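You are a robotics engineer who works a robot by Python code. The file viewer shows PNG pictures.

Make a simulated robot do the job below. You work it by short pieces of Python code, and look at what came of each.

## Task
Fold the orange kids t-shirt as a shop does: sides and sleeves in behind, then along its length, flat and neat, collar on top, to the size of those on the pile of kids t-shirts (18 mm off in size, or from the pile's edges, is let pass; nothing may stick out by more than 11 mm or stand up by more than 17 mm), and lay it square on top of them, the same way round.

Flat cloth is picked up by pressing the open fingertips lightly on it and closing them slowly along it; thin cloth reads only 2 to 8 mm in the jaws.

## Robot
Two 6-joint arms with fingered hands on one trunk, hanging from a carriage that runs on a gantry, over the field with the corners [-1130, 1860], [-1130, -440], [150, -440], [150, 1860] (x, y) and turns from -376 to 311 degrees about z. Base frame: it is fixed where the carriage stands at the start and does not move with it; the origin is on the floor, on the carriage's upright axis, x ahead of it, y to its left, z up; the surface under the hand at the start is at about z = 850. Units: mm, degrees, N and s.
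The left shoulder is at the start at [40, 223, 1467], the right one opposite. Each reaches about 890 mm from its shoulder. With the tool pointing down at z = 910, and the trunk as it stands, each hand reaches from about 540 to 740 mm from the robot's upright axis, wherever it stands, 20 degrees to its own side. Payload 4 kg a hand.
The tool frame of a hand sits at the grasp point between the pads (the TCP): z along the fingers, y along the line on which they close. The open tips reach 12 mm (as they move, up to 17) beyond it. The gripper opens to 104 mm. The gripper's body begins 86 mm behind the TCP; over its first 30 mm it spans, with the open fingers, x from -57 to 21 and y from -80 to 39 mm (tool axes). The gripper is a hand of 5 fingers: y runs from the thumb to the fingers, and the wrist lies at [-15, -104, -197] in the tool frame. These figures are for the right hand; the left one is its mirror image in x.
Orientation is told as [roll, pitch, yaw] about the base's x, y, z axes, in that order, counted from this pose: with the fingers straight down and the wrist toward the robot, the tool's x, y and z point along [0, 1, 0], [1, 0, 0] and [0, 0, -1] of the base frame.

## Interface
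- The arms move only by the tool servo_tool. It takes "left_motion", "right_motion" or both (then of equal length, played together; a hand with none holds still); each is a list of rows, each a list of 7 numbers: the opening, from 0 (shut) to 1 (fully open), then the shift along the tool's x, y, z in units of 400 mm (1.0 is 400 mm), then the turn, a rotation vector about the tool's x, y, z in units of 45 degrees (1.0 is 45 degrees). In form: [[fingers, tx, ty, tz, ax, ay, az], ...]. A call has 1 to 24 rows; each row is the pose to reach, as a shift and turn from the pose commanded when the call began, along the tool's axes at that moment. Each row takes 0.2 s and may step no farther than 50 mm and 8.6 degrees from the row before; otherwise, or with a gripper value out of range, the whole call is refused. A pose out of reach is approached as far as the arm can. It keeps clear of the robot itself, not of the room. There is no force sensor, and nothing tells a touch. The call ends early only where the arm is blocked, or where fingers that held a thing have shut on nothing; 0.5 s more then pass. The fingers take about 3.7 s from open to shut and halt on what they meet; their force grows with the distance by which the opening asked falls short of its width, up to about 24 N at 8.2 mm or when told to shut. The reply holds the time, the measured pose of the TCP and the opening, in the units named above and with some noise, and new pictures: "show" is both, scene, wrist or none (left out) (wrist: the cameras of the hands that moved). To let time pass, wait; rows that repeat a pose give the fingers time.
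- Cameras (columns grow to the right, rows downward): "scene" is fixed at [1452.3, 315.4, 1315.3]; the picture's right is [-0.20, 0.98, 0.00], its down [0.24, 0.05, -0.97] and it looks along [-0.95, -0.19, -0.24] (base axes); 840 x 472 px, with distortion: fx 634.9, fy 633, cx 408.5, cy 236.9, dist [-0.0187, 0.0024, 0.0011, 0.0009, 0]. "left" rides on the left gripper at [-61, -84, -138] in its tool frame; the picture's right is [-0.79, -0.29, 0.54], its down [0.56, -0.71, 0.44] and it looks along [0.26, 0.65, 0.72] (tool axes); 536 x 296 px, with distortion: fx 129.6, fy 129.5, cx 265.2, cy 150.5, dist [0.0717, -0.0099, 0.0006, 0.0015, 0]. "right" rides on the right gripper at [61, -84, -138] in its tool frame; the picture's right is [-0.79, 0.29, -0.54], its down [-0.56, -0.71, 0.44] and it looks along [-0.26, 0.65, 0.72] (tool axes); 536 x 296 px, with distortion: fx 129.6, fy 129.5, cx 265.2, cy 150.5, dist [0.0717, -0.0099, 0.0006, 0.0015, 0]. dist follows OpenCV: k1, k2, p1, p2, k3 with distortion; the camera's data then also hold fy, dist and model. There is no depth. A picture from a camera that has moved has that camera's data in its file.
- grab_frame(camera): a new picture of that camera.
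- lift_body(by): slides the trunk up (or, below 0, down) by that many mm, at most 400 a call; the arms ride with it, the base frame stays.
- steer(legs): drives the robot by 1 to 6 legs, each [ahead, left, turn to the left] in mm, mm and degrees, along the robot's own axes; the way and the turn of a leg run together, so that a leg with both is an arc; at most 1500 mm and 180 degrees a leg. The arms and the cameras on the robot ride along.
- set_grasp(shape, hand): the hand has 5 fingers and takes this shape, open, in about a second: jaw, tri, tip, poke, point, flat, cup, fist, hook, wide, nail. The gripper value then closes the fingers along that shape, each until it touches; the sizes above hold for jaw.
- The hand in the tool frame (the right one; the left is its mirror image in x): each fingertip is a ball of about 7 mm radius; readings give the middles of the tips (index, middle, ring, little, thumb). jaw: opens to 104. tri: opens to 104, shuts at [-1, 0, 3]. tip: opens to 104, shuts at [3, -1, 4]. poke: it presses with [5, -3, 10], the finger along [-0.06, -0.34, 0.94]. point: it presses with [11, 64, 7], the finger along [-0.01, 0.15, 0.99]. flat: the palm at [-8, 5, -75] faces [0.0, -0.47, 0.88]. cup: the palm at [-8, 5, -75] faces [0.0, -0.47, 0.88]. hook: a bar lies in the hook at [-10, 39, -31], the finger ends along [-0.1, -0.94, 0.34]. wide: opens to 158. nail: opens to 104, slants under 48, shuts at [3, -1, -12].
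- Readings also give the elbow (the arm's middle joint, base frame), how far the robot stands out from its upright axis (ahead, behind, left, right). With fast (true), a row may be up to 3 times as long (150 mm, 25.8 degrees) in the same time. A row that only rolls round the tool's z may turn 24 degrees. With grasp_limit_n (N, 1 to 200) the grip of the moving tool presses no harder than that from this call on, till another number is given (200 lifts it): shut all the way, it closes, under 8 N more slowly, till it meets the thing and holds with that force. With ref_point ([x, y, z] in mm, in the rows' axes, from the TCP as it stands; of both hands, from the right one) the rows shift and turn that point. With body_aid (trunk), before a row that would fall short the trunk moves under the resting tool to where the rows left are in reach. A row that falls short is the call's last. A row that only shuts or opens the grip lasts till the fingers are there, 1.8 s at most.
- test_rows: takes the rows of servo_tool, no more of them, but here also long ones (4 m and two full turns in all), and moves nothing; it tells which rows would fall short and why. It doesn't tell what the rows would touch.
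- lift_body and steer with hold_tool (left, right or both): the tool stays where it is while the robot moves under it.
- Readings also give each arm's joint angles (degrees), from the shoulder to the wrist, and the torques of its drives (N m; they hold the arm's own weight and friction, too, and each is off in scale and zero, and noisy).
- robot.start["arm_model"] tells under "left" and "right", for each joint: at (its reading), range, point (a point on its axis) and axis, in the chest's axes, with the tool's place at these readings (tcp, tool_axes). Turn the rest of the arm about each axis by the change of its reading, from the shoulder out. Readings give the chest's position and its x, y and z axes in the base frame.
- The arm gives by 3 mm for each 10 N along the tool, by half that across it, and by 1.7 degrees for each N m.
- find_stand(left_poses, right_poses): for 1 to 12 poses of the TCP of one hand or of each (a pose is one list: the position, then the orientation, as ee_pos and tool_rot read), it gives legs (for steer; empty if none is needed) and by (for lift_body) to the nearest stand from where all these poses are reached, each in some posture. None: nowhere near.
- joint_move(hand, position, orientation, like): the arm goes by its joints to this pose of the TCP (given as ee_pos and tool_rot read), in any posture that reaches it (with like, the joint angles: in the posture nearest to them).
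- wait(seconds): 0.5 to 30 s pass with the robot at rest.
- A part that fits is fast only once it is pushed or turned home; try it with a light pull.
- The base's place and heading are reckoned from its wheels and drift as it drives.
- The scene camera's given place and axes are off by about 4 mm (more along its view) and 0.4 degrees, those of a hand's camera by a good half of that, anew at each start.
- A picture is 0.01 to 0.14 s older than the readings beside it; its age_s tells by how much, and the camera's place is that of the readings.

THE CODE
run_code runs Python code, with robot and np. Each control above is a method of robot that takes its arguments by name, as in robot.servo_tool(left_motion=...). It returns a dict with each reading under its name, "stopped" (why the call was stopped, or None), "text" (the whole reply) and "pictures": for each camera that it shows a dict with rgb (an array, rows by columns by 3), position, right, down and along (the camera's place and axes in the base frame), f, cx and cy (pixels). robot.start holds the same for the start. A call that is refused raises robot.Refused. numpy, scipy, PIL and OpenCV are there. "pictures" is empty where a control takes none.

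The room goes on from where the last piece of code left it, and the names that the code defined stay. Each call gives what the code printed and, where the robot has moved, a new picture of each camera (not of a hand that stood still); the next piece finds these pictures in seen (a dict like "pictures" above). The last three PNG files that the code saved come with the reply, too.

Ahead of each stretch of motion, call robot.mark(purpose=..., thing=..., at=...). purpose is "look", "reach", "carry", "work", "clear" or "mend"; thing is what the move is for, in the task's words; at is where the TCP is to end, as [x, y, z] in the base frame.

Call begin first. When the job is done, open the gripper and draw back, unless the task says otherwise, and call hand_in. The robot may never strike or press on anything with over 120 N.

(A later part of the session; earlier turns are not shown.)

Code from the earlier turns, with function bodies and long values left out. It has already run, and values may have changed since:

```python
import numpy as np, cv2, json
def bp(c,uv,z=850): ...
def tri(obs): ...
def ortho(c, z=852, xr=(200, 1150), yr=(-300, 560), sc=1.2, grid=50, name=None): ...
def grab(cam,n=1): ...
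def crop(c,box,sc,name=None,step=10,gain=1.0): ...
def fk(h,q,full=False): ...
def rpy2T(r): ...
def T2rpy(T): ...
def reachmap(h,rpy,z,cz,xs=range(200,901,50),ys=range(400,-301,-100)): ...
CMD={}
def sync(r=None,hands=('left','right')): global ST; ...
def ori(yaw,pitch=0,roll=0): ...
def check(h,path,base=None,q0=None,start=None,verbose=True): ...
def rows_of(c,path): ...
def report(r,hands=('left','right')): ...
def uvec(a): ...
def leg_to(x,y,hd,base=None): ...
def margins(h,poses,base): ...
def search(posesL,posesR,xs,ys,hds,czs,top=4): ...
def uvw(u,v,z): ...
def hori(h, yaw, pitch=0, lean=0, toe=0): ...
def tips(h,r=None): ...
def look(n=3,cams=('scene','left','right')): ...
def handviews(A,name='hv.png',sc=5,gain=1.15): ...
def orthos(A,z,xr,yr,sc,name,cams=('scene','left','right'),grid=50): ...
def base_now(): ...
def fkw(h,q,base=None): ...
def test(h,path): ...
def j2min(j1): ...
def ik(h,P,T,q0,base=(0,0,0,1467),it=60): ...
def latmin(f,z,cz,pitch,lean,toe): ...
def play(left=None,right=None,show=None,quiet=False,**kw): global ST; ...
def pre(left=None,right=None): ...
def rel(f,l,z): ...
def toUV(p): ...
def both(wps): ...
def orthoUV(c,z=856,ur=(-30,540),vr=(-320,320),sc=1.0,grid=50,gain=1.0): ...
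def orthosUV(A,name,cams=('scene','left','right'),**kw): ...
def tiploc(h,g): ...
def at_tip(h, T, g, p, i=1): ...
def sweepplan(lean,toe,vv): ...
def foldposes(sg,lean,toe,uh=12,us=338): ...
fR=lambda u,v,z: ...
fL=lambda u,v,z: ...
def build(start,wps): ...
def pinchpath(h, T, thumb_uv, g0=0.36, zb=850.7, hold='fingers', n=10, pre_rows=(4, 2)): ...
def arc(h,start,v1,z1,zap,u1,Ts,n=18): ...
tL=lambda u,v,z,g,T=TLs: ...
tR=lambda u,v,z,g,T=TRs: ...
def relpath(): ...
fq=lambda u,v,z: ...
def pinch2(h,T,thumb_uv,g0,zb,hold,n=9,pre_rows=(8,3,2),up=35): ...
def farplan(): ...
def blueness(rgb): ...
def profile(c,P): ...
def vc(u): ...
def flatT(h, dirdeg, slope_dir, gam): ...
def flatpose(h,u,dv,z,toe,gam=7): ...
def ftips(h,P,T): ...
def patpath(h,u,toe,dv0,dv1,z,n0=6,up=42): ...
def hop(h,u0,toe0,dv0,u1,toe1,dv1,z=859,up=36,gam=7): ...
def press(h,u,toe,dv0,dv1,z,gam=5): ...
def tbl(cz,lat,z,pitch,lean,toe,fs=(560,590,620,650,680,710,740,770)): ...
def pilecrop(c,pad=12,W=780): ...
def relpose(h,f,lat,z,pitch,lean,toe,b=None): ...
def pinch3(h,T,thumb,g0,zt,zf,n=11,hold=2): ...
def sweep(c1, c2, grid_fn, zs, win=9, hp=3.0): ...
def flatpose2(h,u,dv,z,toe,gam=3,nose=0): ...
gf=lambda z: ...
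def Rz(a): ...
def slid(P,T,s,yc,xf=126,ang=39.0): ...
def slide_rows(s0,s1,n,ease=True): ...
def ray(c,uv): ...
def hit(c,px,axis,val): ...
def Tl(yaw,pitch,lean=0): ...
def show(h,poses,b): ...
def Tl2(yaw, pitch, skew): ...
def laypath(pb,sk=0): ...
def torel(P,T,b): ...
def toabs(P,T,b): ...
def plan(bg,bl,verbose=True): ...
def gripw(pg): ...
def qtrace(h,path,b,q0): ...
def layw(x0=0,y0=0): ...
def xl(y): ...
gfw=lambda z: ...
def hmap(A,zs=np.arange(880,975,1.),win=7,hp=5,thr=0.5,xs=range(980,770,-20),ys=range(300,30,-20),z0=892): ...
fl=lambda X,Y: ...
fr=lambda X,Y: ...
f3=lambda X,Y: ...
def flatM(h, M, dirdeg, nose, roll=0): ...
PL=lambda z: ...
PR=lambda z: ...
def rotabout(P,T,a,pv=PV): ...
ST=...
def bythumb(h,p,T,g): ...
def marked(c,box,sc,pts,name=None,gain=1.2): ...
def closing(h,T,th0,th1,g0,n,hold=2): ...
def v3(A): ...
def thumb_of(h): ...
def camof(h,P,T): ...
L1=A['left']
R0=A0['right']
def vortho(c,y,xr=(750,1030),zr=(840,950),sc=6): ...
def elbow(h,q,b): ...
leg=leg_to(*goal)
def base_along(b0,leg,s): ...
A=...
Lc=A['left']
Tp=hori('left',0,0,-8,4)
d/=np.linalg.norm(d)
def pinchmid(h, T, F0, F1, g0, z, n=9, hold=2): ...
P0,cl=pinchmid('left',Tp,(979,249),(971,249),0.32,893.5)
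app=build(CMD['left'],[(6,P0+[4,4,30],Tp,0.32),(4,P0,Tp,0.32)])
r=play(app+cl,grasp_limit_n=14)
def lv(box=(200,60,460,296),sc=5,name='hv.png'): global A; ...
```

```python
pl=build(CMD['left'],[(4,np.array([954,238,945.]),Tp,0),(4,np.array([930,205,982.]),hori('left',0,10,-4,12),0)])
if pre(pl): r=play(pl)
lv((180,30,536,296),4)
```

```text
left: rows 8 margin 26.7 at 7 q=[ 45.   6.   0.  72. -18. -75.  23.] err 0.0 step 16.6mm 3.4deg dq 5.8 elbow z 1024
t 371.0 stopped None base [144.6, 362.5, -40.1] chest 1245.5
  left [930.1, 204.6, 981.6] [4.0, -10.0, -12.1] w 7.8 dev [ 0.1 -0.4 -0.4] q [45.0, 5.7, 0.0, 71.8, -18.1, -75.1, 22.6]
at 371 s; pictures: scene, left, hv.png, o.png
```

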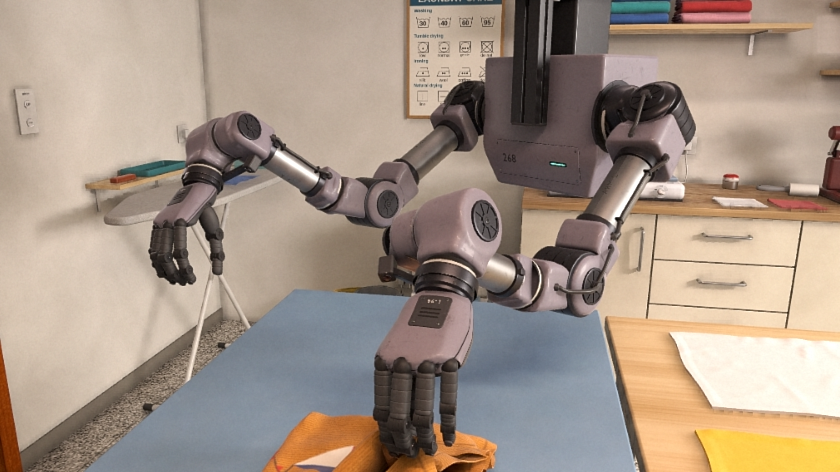

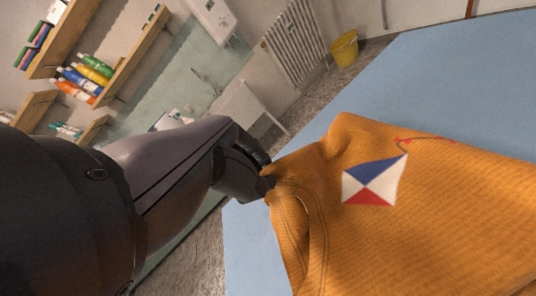

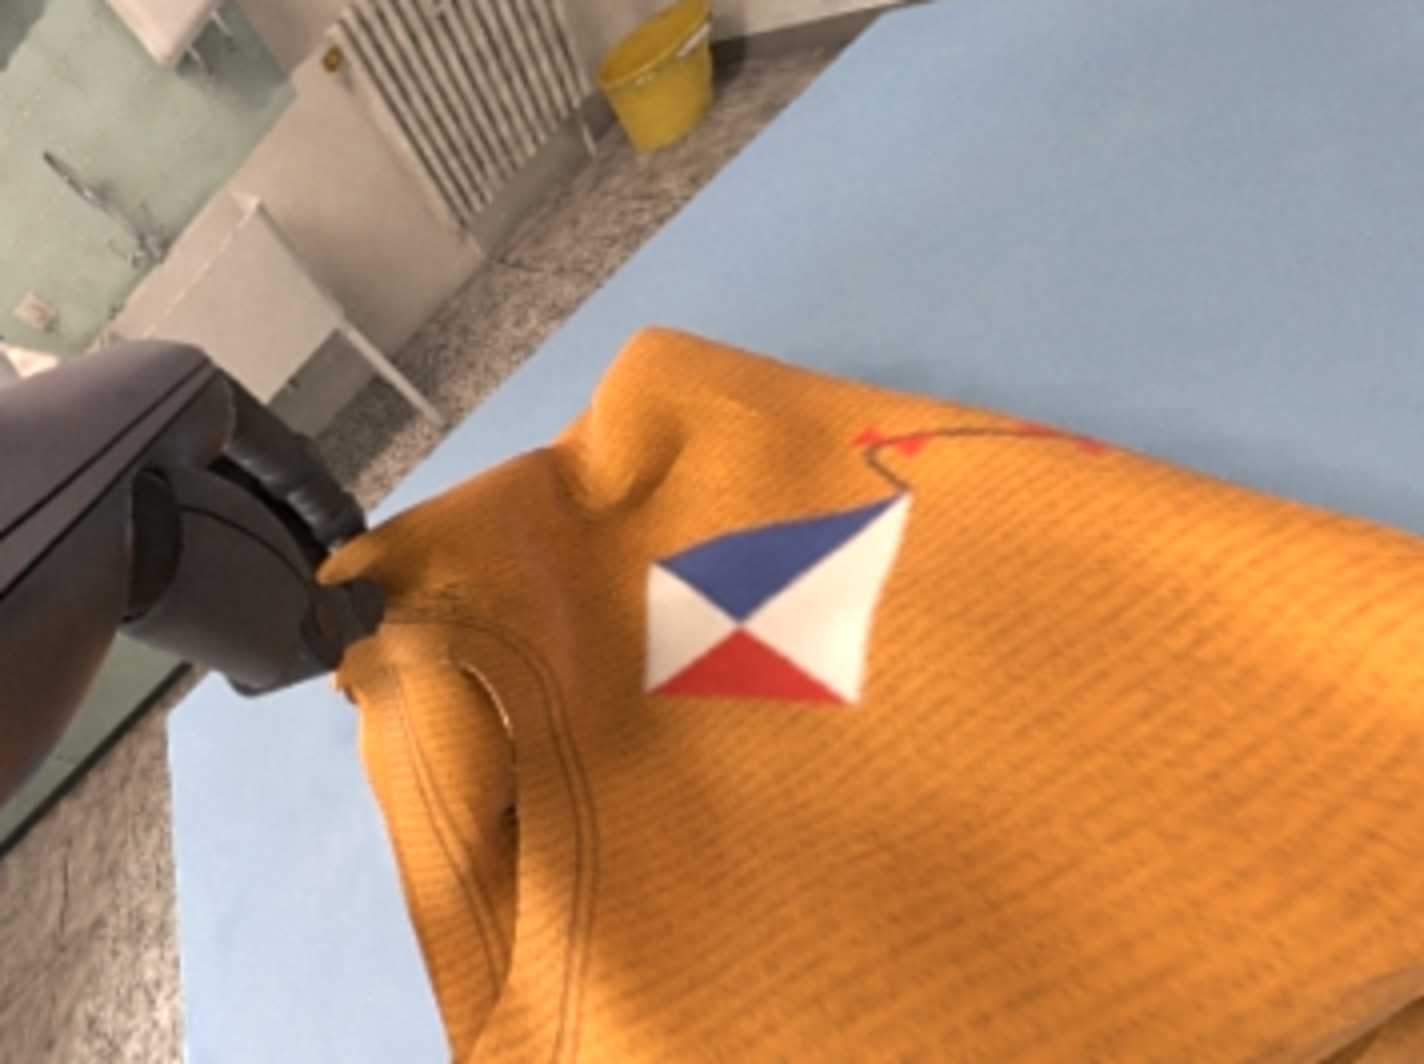

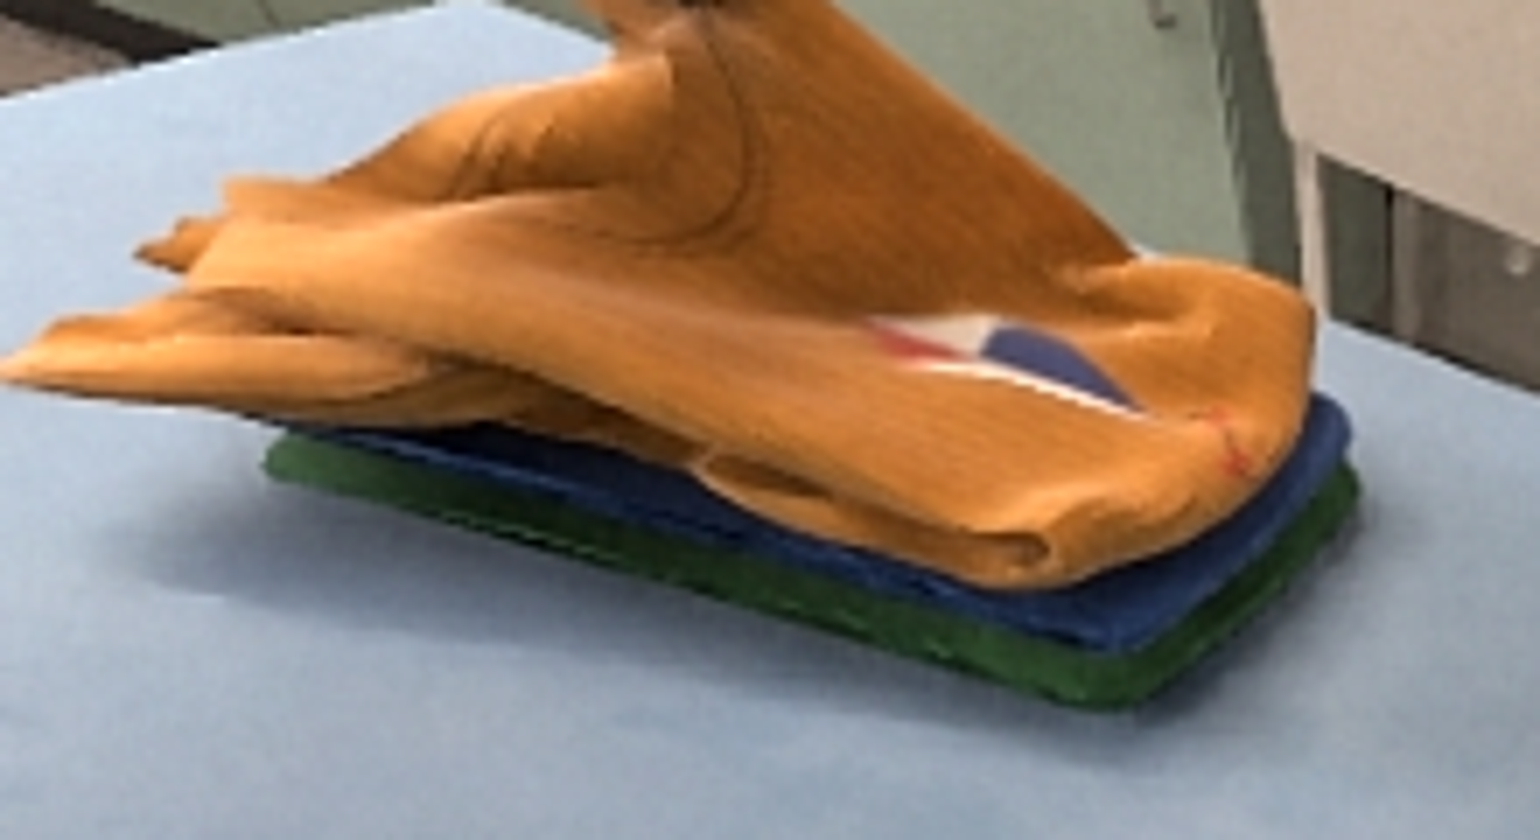

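```python
crop(A['scene'],(330,390,520,472),8,'s.png',step=0,gain=1.2); crop(A['right'],(0,0,200,130),7,'o.png',step=0,gain=1.15); crop(A['left'],(240,150,330,260),10,'hv.png',step=0,gain=1.2)
```

```text
at 371 s; pictures: s.png, o.png, hv.png
```

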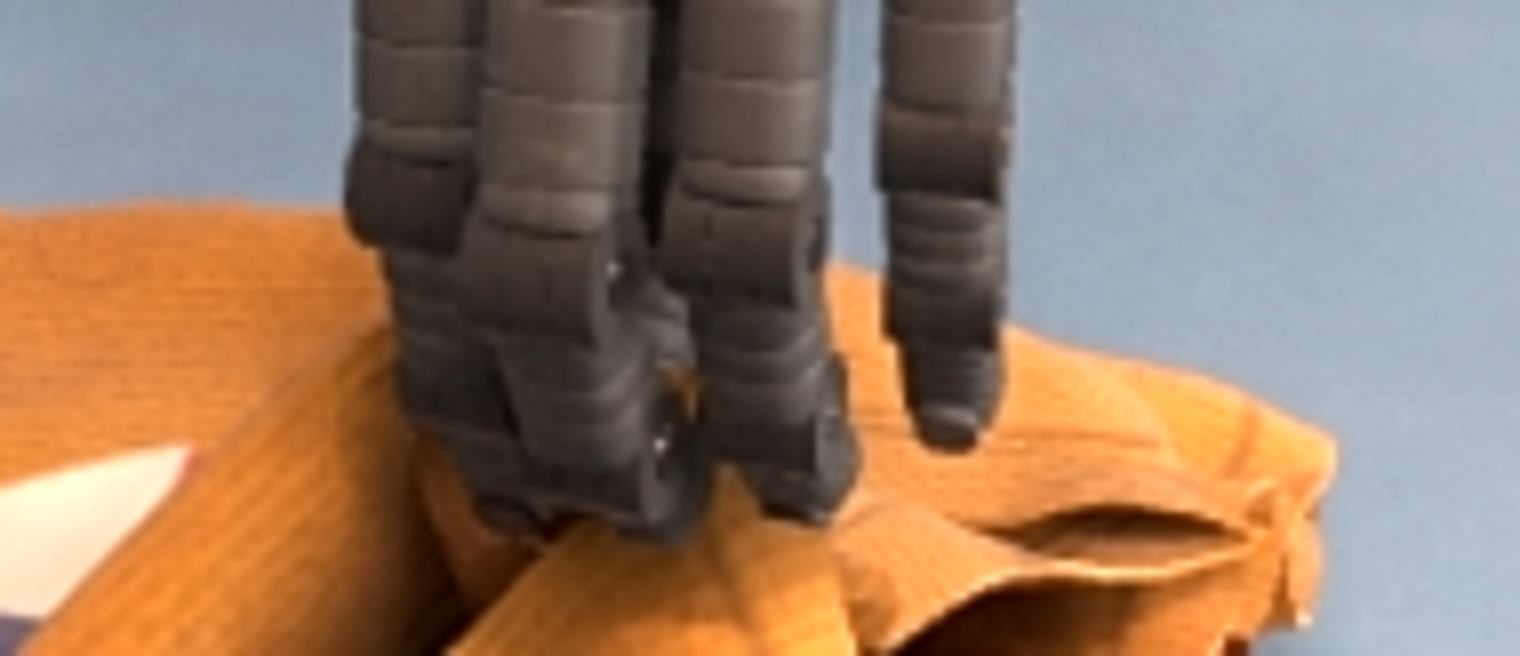

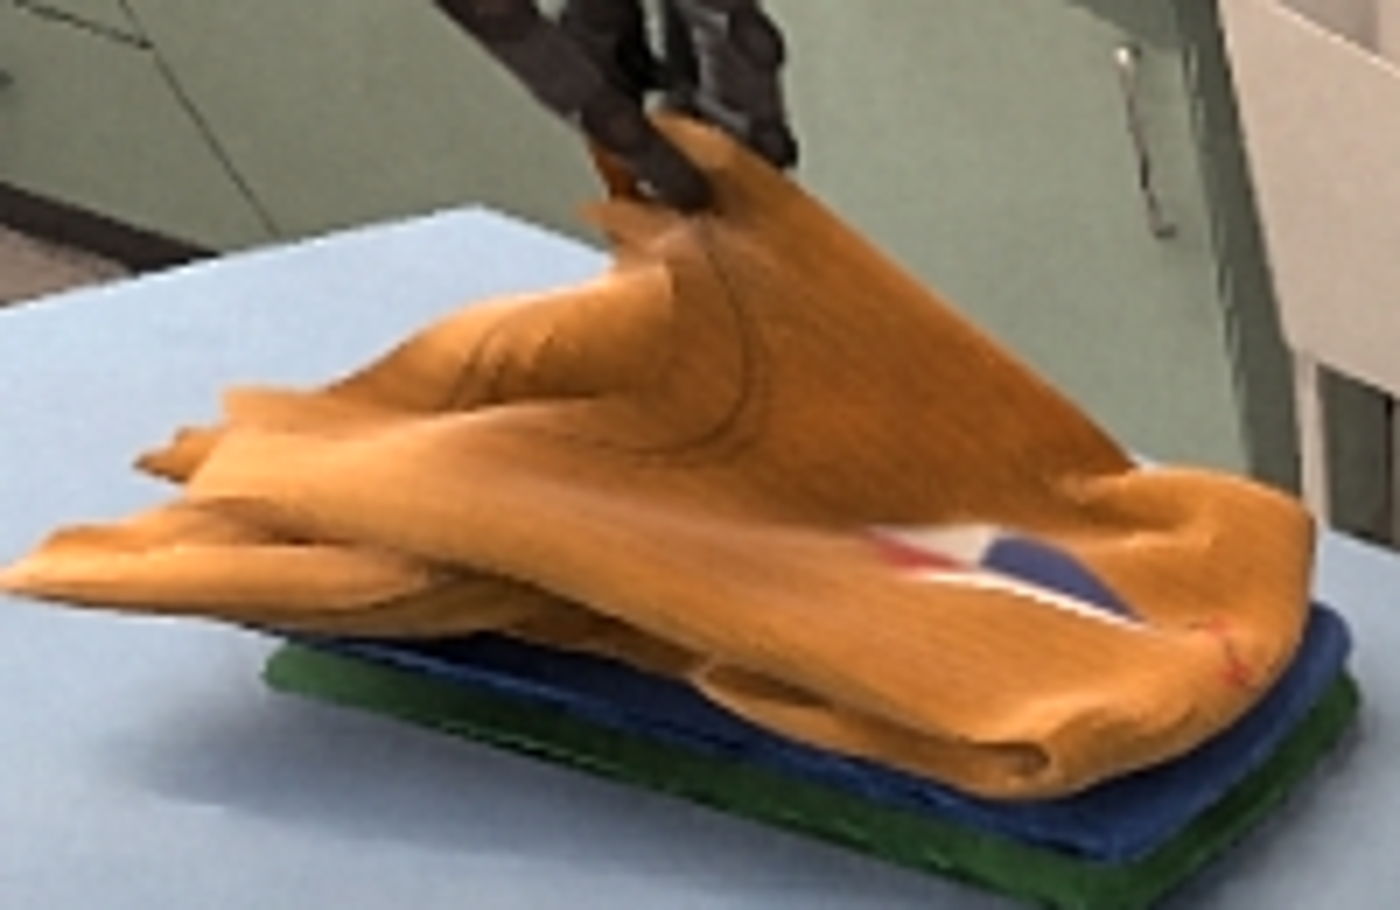

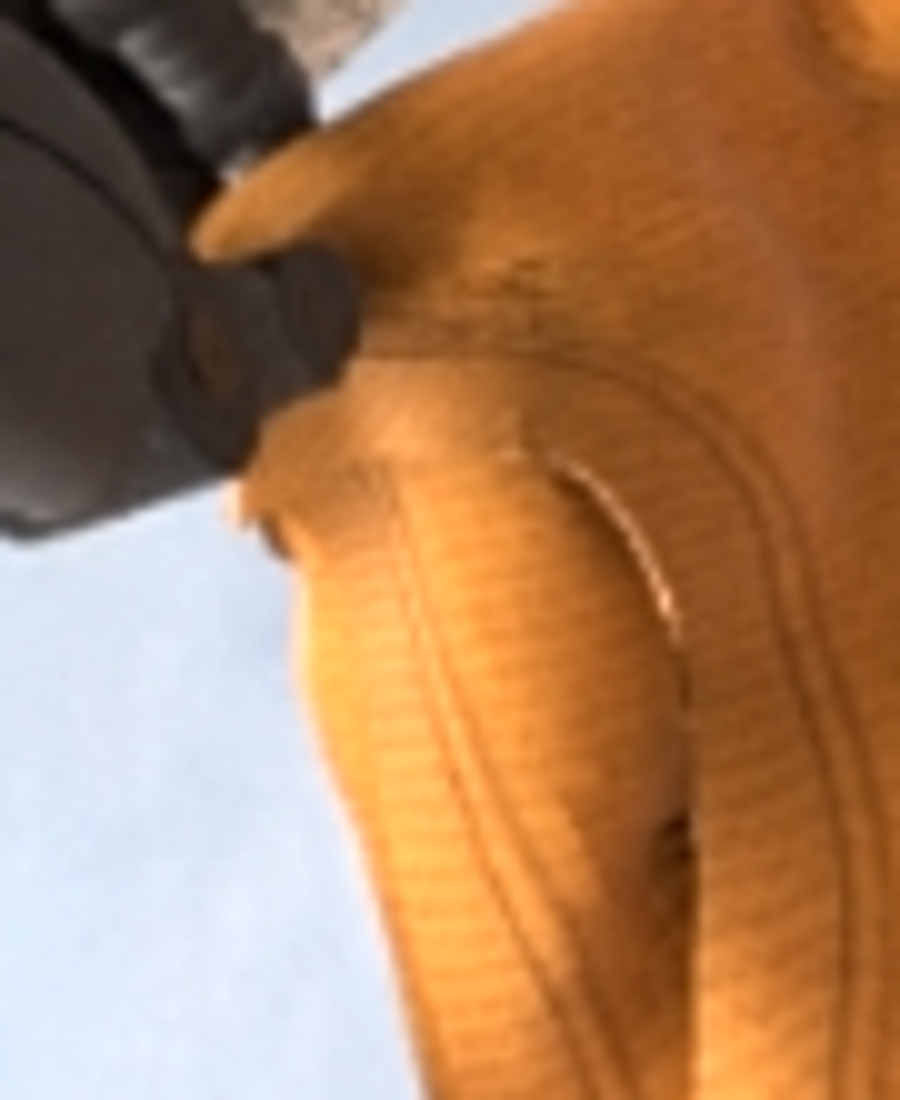

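```python
Pd=np.array([963,249,905.])
pl=build(CMD['left'],[(3,np.array([957,236,960.]),Tp,0),(2,np.array([969,249,932.]),Tp,0),(3,Pd,Tp,0)])
th=Pd+Tp@tiploc('left',0.08)[4]; print(th)
n=7
for k in range(1,n+3):
    g=0.1+0.24*min(1,k/n); pl.append((bythumb('left',th,Tp,max(0.08,min(0.34,0.1+0.24*(k-1)/n))),Tp,g))
if pre(pl): r=play(pl)
print(tips('left').round(0))
lv((200,100,360,260),8)
```

```text
[952.57793689 250.09024701 902.43430546]
left: rows 17 margin 28.5 at 0 q=[ 48.   6.   0.  67. -19. -77.  24.] err 0.0 step 17.9mm 4.5deg dq 7.8 elbow z 1038
t 375.0 stopped None base [144.6, 362.5, -40.1] chest 1245.5
  left [976.9, 248.1, 905.6] [8.0, 0.1, -4.2] w 38.9 dev [-0.6  0.2  0.3] q [55.0, 10.0, 0.0, 40.5, -18.9, -67.0, 29.7]
[[1001.  239.  901.]
 [1002.  257.  903.]
 [1004.  274.  909.]
 [1005.  292.  924.]
 [ 946.  251.  903.]]
at 375 s; pictures: scene, left, hv.png, o.png
```

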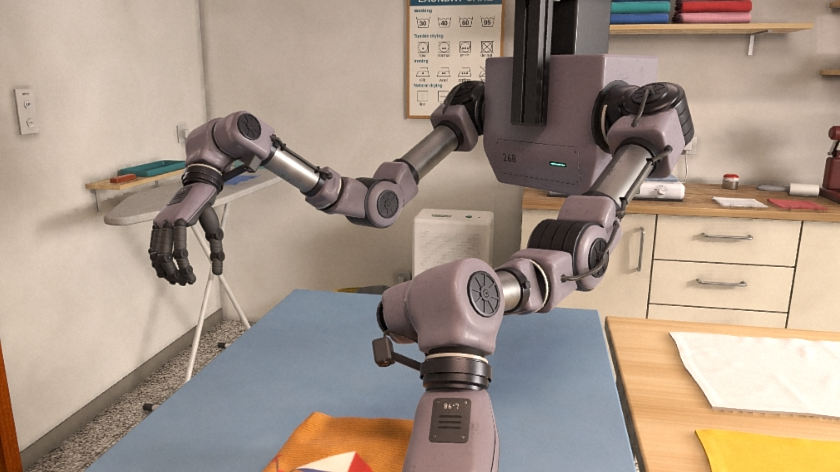

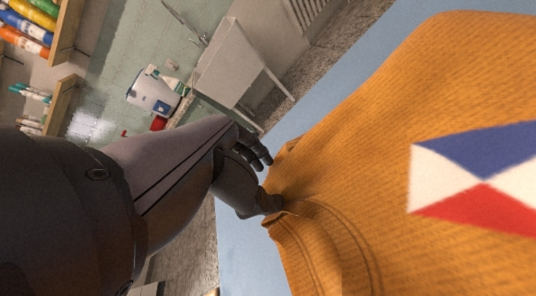

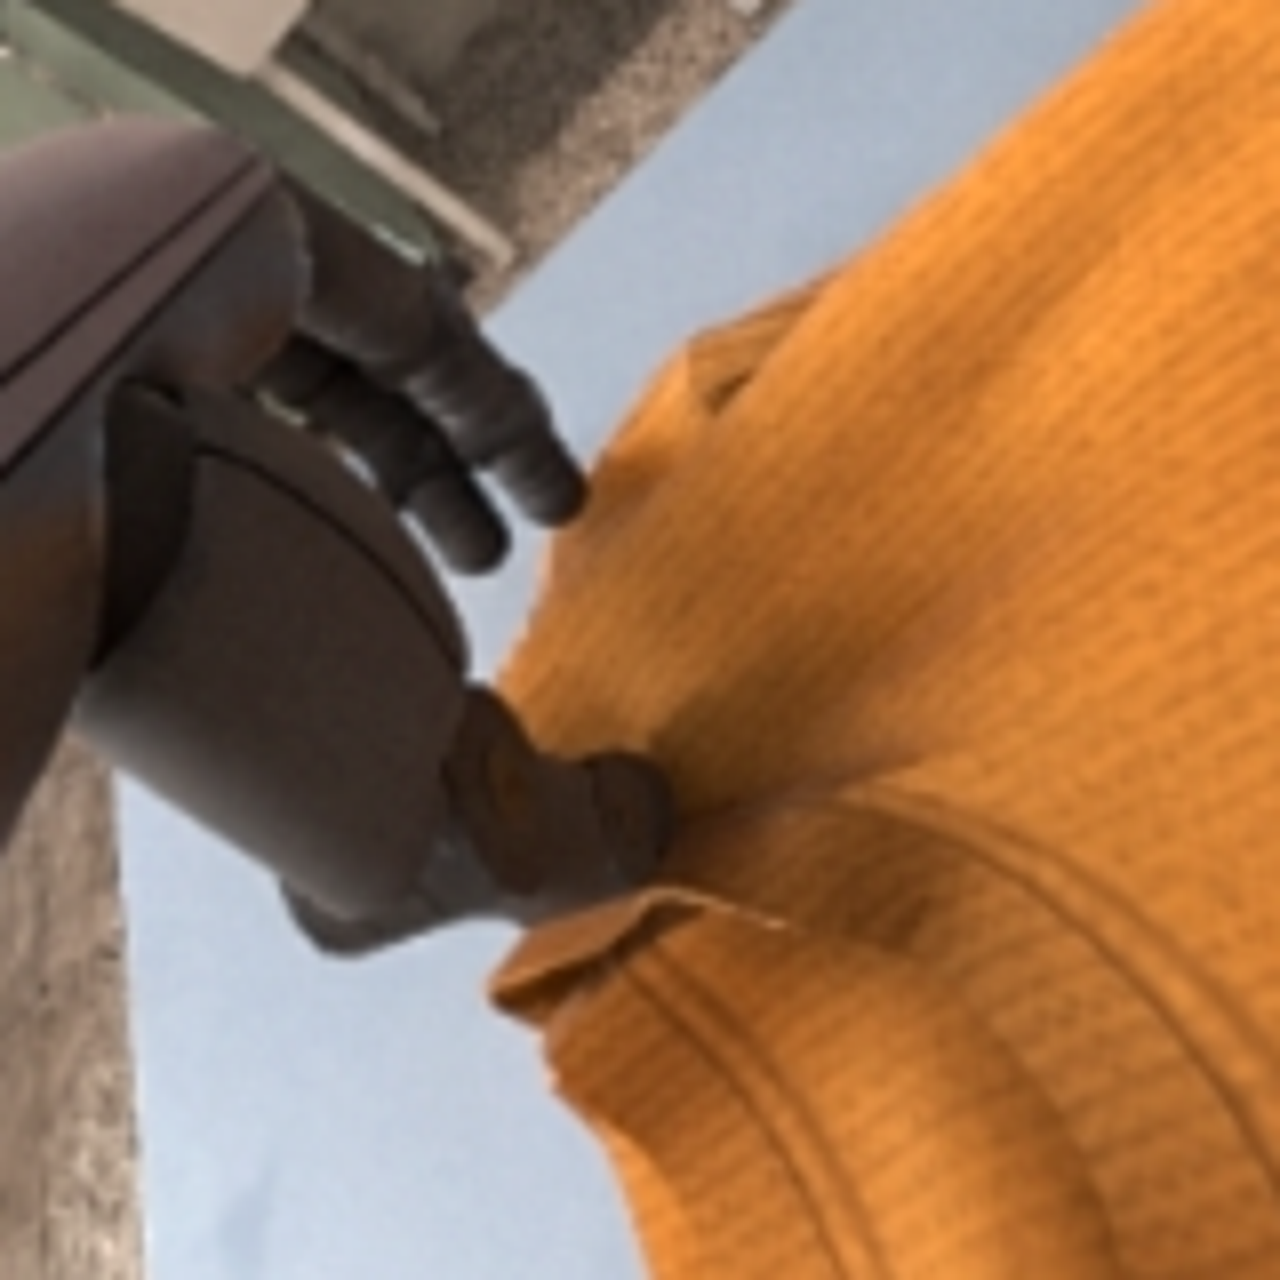

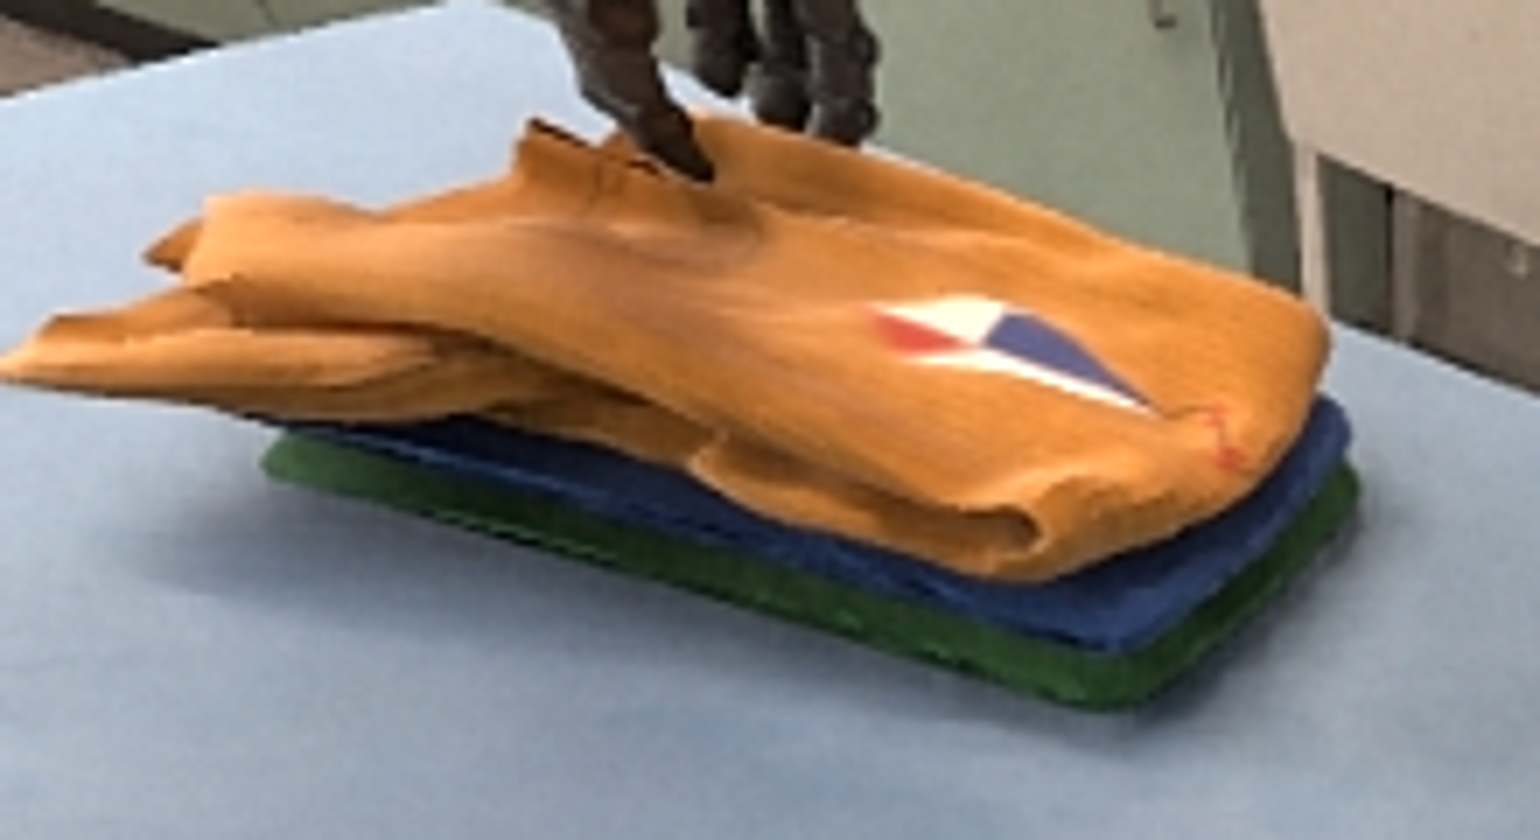

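```python
pl=build(CMD['left'],[(3,CMD['left'][0]+[0,4,32],Tp,0.34),(6,np.array([1020,365,945.]),hori('left',0,10,0,38),0.36)])
if pre(pl): r=play(pl)
A=look(4); L2=A['left']; print(L2['position'])
marked(L2,(280,60,480,230),7,[('pile far',(983,258,887))],'hv.png',gain=1.1)
orthos(A,895,(840,1060),(100,320),4,'o.png',cams=('left',),grid=20)
crop(A['right'],(0,30,220,150),7,'s.png',step=0,gain=1.15)
```

```text
left: rows 9 margin 33.1 at 0 q=[ 55.  10.   0.  42. -19. -68.  29.] err 0.0 step 27.3mm 6.2deg dq 10.6 elbow z 1048
t 377.3 stopped None base [144.6, 362.5, -40.1] chest 1245.5
  left [1019.6, 365.0, 944.3] [0.1, -9.9, -38.1] w 37.0 dev [-0.4  0.  -0.7] q [43.8, 34.8, 0.0, 60.6, 37.8, -62.8, -16.0]
[ 899.1  381.9 1064.8]
at 377 s; pictures: scene, left, hv.png, o.png, s.png
```

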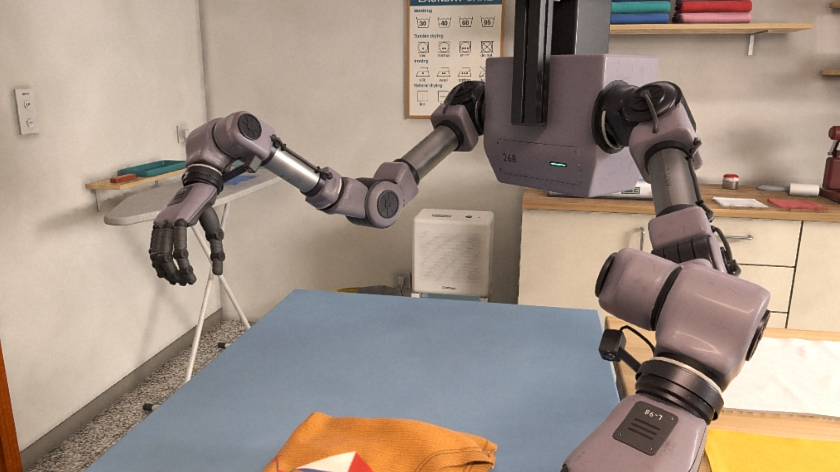

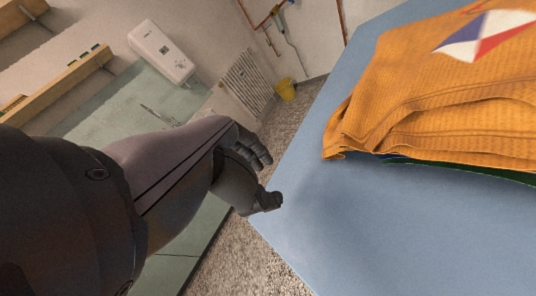

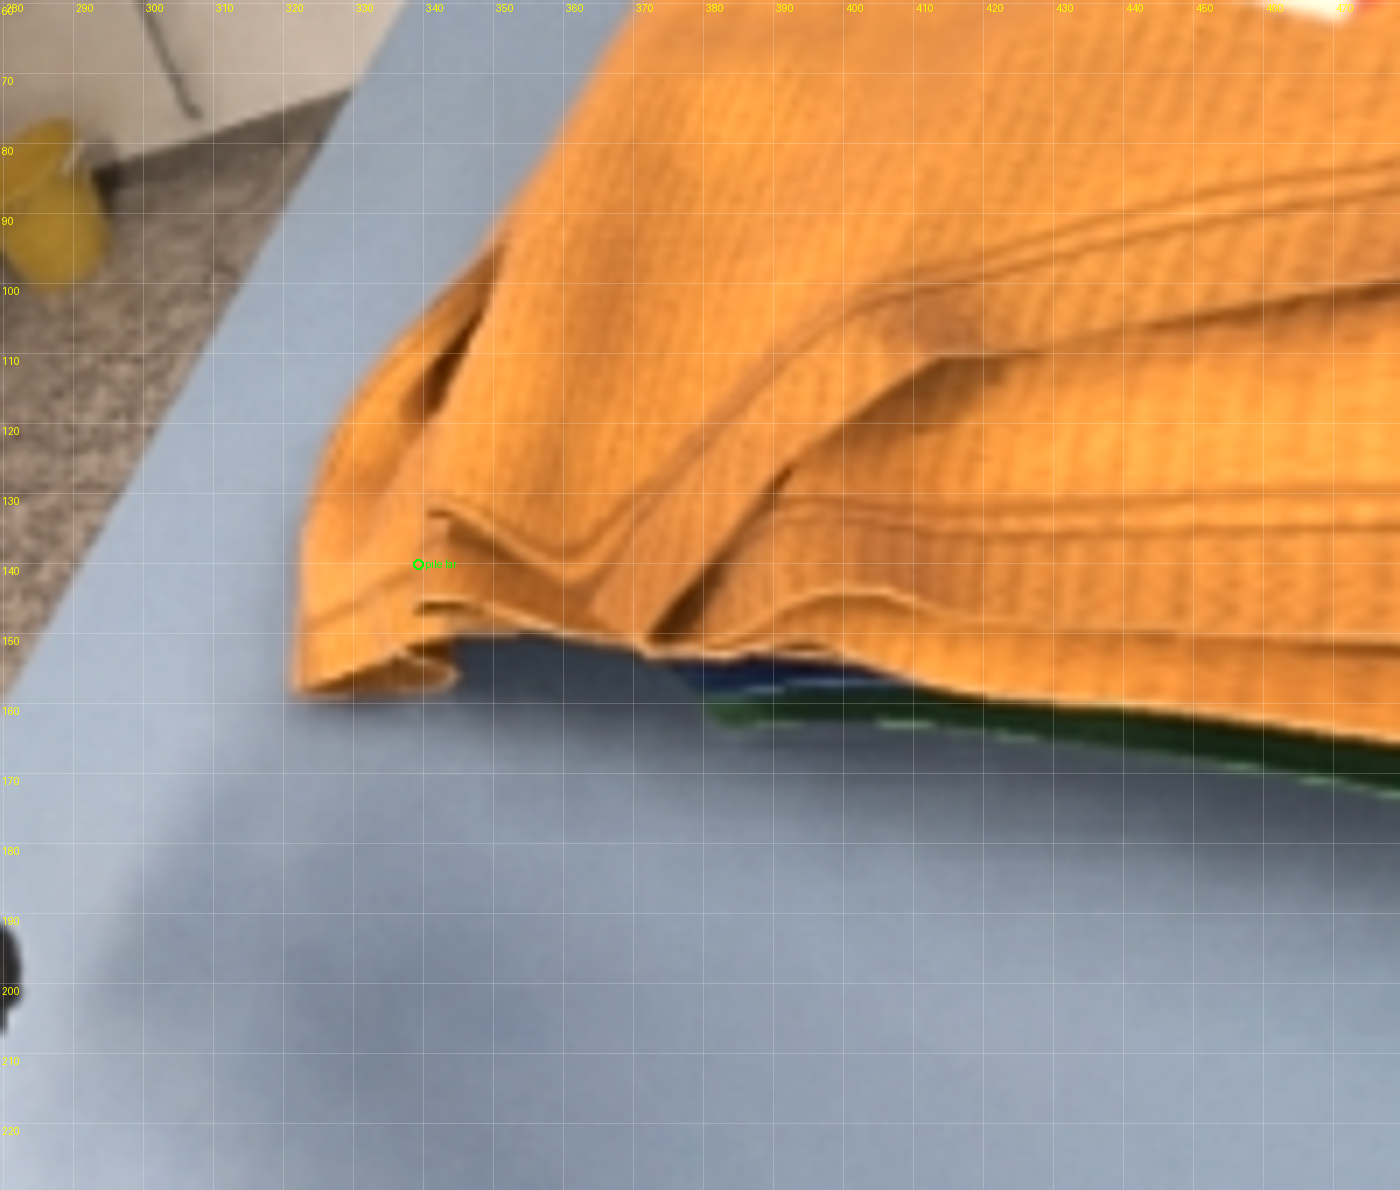

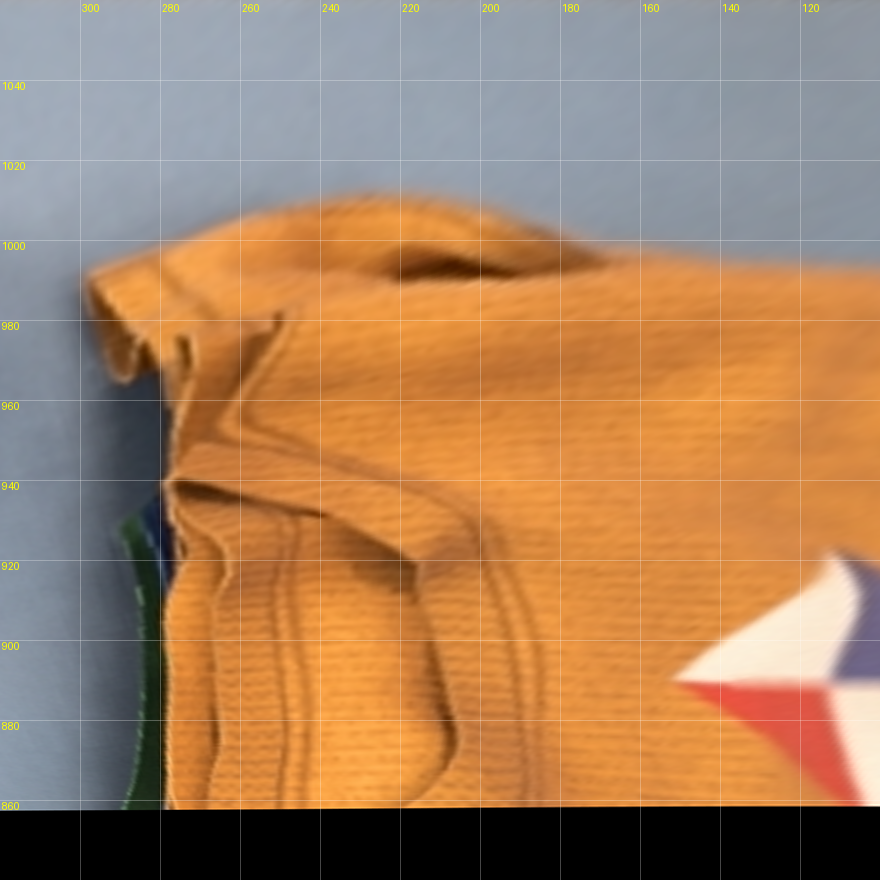

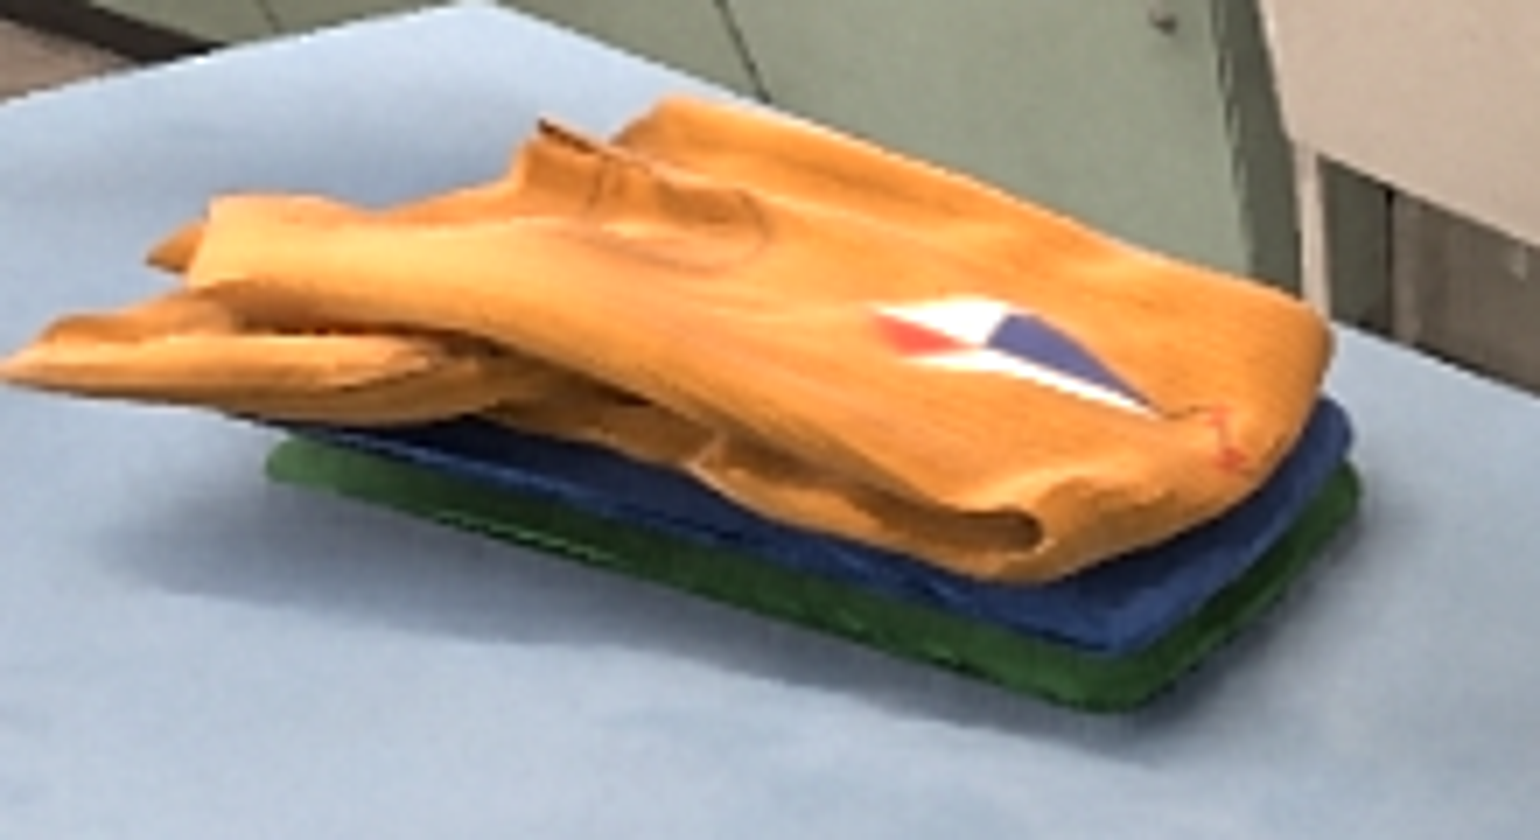

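```python
R2=A['right']
marked(R2,(60,30,130,70),18,[],'s.png',gain=1.1); marked(L2,(312,100,392,170),15,[],'hv.png',gain=1.1)
for nm,obs in [('sh corner',[(L2,(341,132)),(R2,(94.5,44))]),('collar far',[(L2,(371,152)),(R2,(77,47))]),('kite top',[(L2,(470,62)),(R2,(124,74.5))]),('valley',[(L2,(360,142)),(R2,(87,50))])]:
    p,e=tri(obs); print(nm,p.round(0),np.round(e,1))
for uv in [(341,132),(343,117),(348,103),(352,90),(360,75)]: print(uv,[bp(L2,uv,z).round(0) for z in (905,915,925)])
for uv in [(321.5,158),(338,147),(344,156),(323,135),(330,113)]: print(uv,[bp(L2,uv,z).round(0) for z in (865,880,895)])
```

```text
sh corner [970. 267. 917.] [1.2 1.2]
collar far [939. 285. 909.] [1.4 1.4]
kite top [892. 167. 908.] [0.6 0.6]
valley [950. 273. 906.] [1.6 1.6]
(341, 132) [array([977., 257., 905.]), array([972., 264., 915.]), array([967., 272., 925.])]
(343, 117) [array([984., 228., 905.]), array([979., 238., 915.]), array([973., 248., 925.])]
(348, 103) [array([987., 199., 905.]), array([981., 211., 915.]), array([976., 222., 925.])]
(352, 90) [array([991., 170., 905.]), array([985., 183., 915.]), array([979., 197., 925.])]
(360, 75) [array([990., 136., 905.]), array([984., 151., 915.]), array([979., 167., 925.])]
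(321.5, 158) [array([1008.,  283.,  865.]), array([1000.,  290.,  880.]), array([992., 298., 895.])]
(338, 147) [array([991., 257., 865.]), array([984., 266., 880.]), array([977., 276., 895.])]
(344, 156) [array([977., 272., 865.]), array([971., 280., 880.]), array([965., 289., 895.])]
(323, 135) [array([1025.,  234.,  865.]), array([1016.,  245.,  880.]), array([1006.,  256.,  895.])]
(330, 113) [array([1034.,  177.,  865.]), array([1024.,  192.,  880.]), array([1014.,  207.,  895.])]
at 377 s; pictures: s.png, hv.png
```

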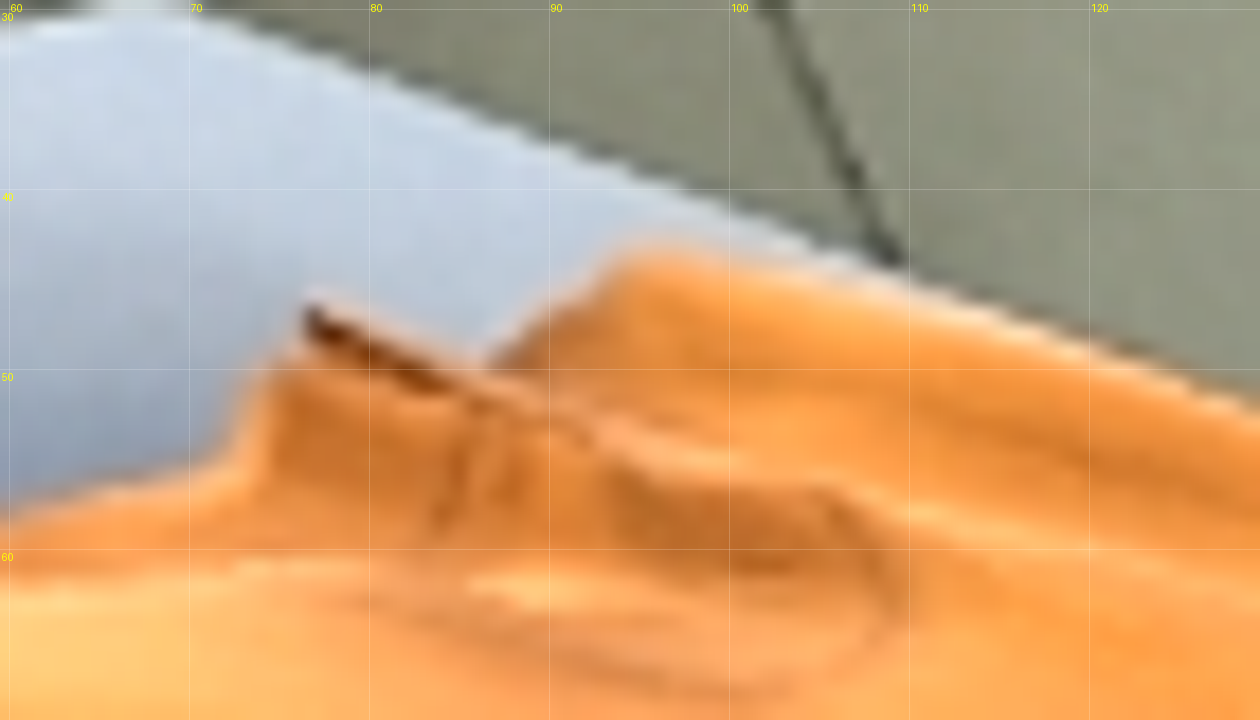

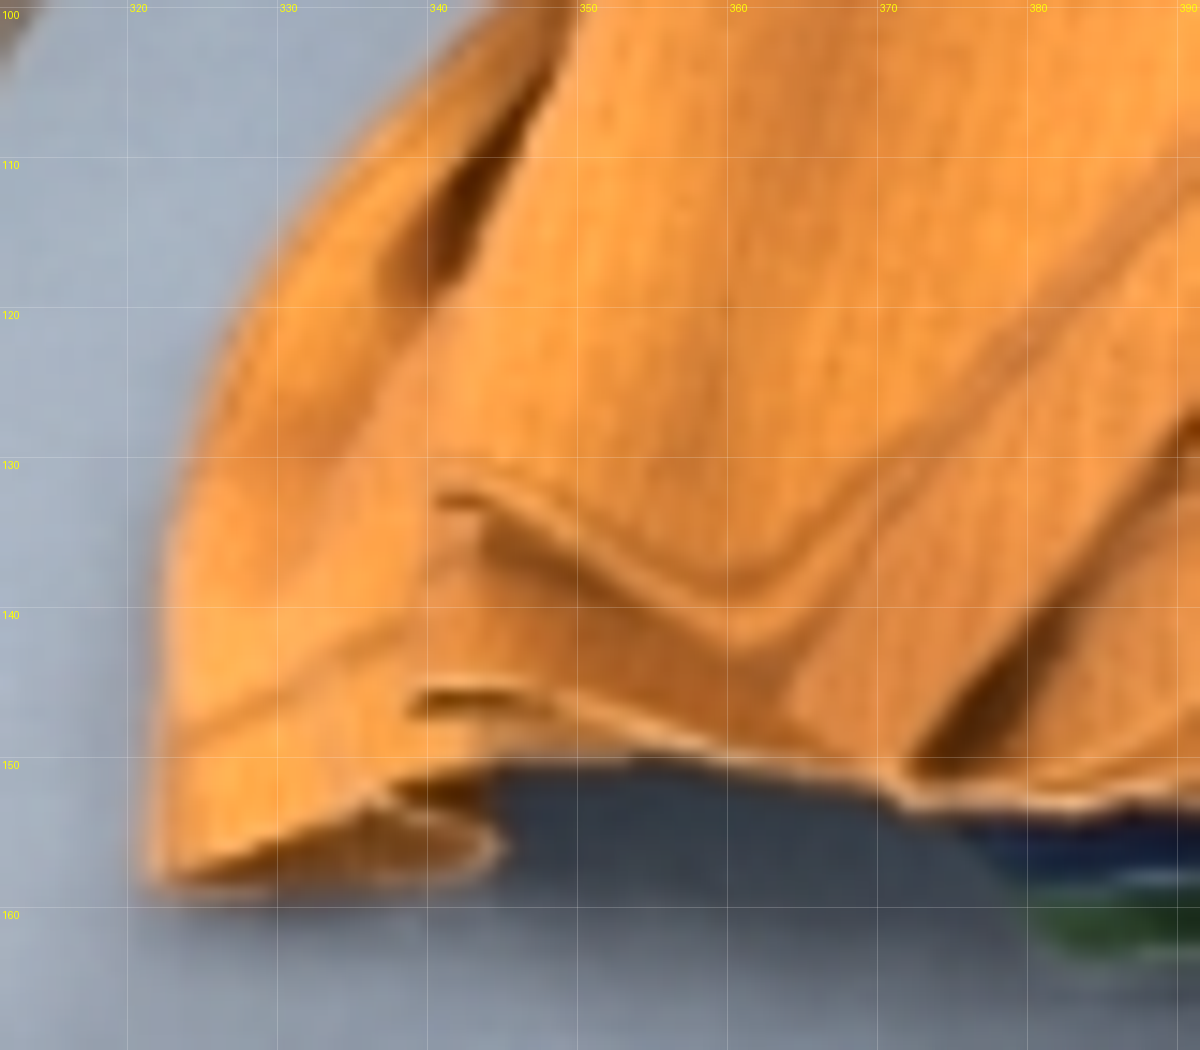

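```python
Tp=hori('left',0,6,-4,6); th=np.array([956,249,907.5]); g0=0.32
P0=bythumb('left',th,Tp,g0); print((P0+tiploc('left',g0)@Tp.T).round(0))
pl=build(CMD['left'],[(6,P0+[3,8,30],Tp,g0),(3,P0,Tp,g0)])+closing('left',Tp,th,th+[1,0,0],g0,8,hold=2)
if pre(pl): r=play(pl)
print(tips('left').round(0))
lv((200,100,360,260),8)
```

```text
[[1002.  237.  911.]
 [1004.  254.  912.]
 [1006.  272.  917.]
 [1007.  291.  931.]
 [ 956.  249.  908.]]
left: rows 19 margin 31.8 at 15 q=[ 46.  11.   0.  57. -16. -67.  29.] err 0.0 step 25.1mm 5.5deg dq 9.8 elbow z 1030
t 381.8 stopped None base [144.6, 362.6, -40.1] chest 1245.5
  left [965.3, 247.7, 910.8] [3.8, -6.0, -6.0] w 5.2 dev [-0.7 -0.2 -0.2] q [45.4, 10.6, 0.0, 57.6, -16.2, -67.1, 29.5]
[[973. 241. 908.]
 [975. 257. 909.]
 [972. 274. 913.]
 [974. 290. 926.]
 [960. 247. 909.]]
at 382 s; pictures: scene, left, hv.png, o.png
```

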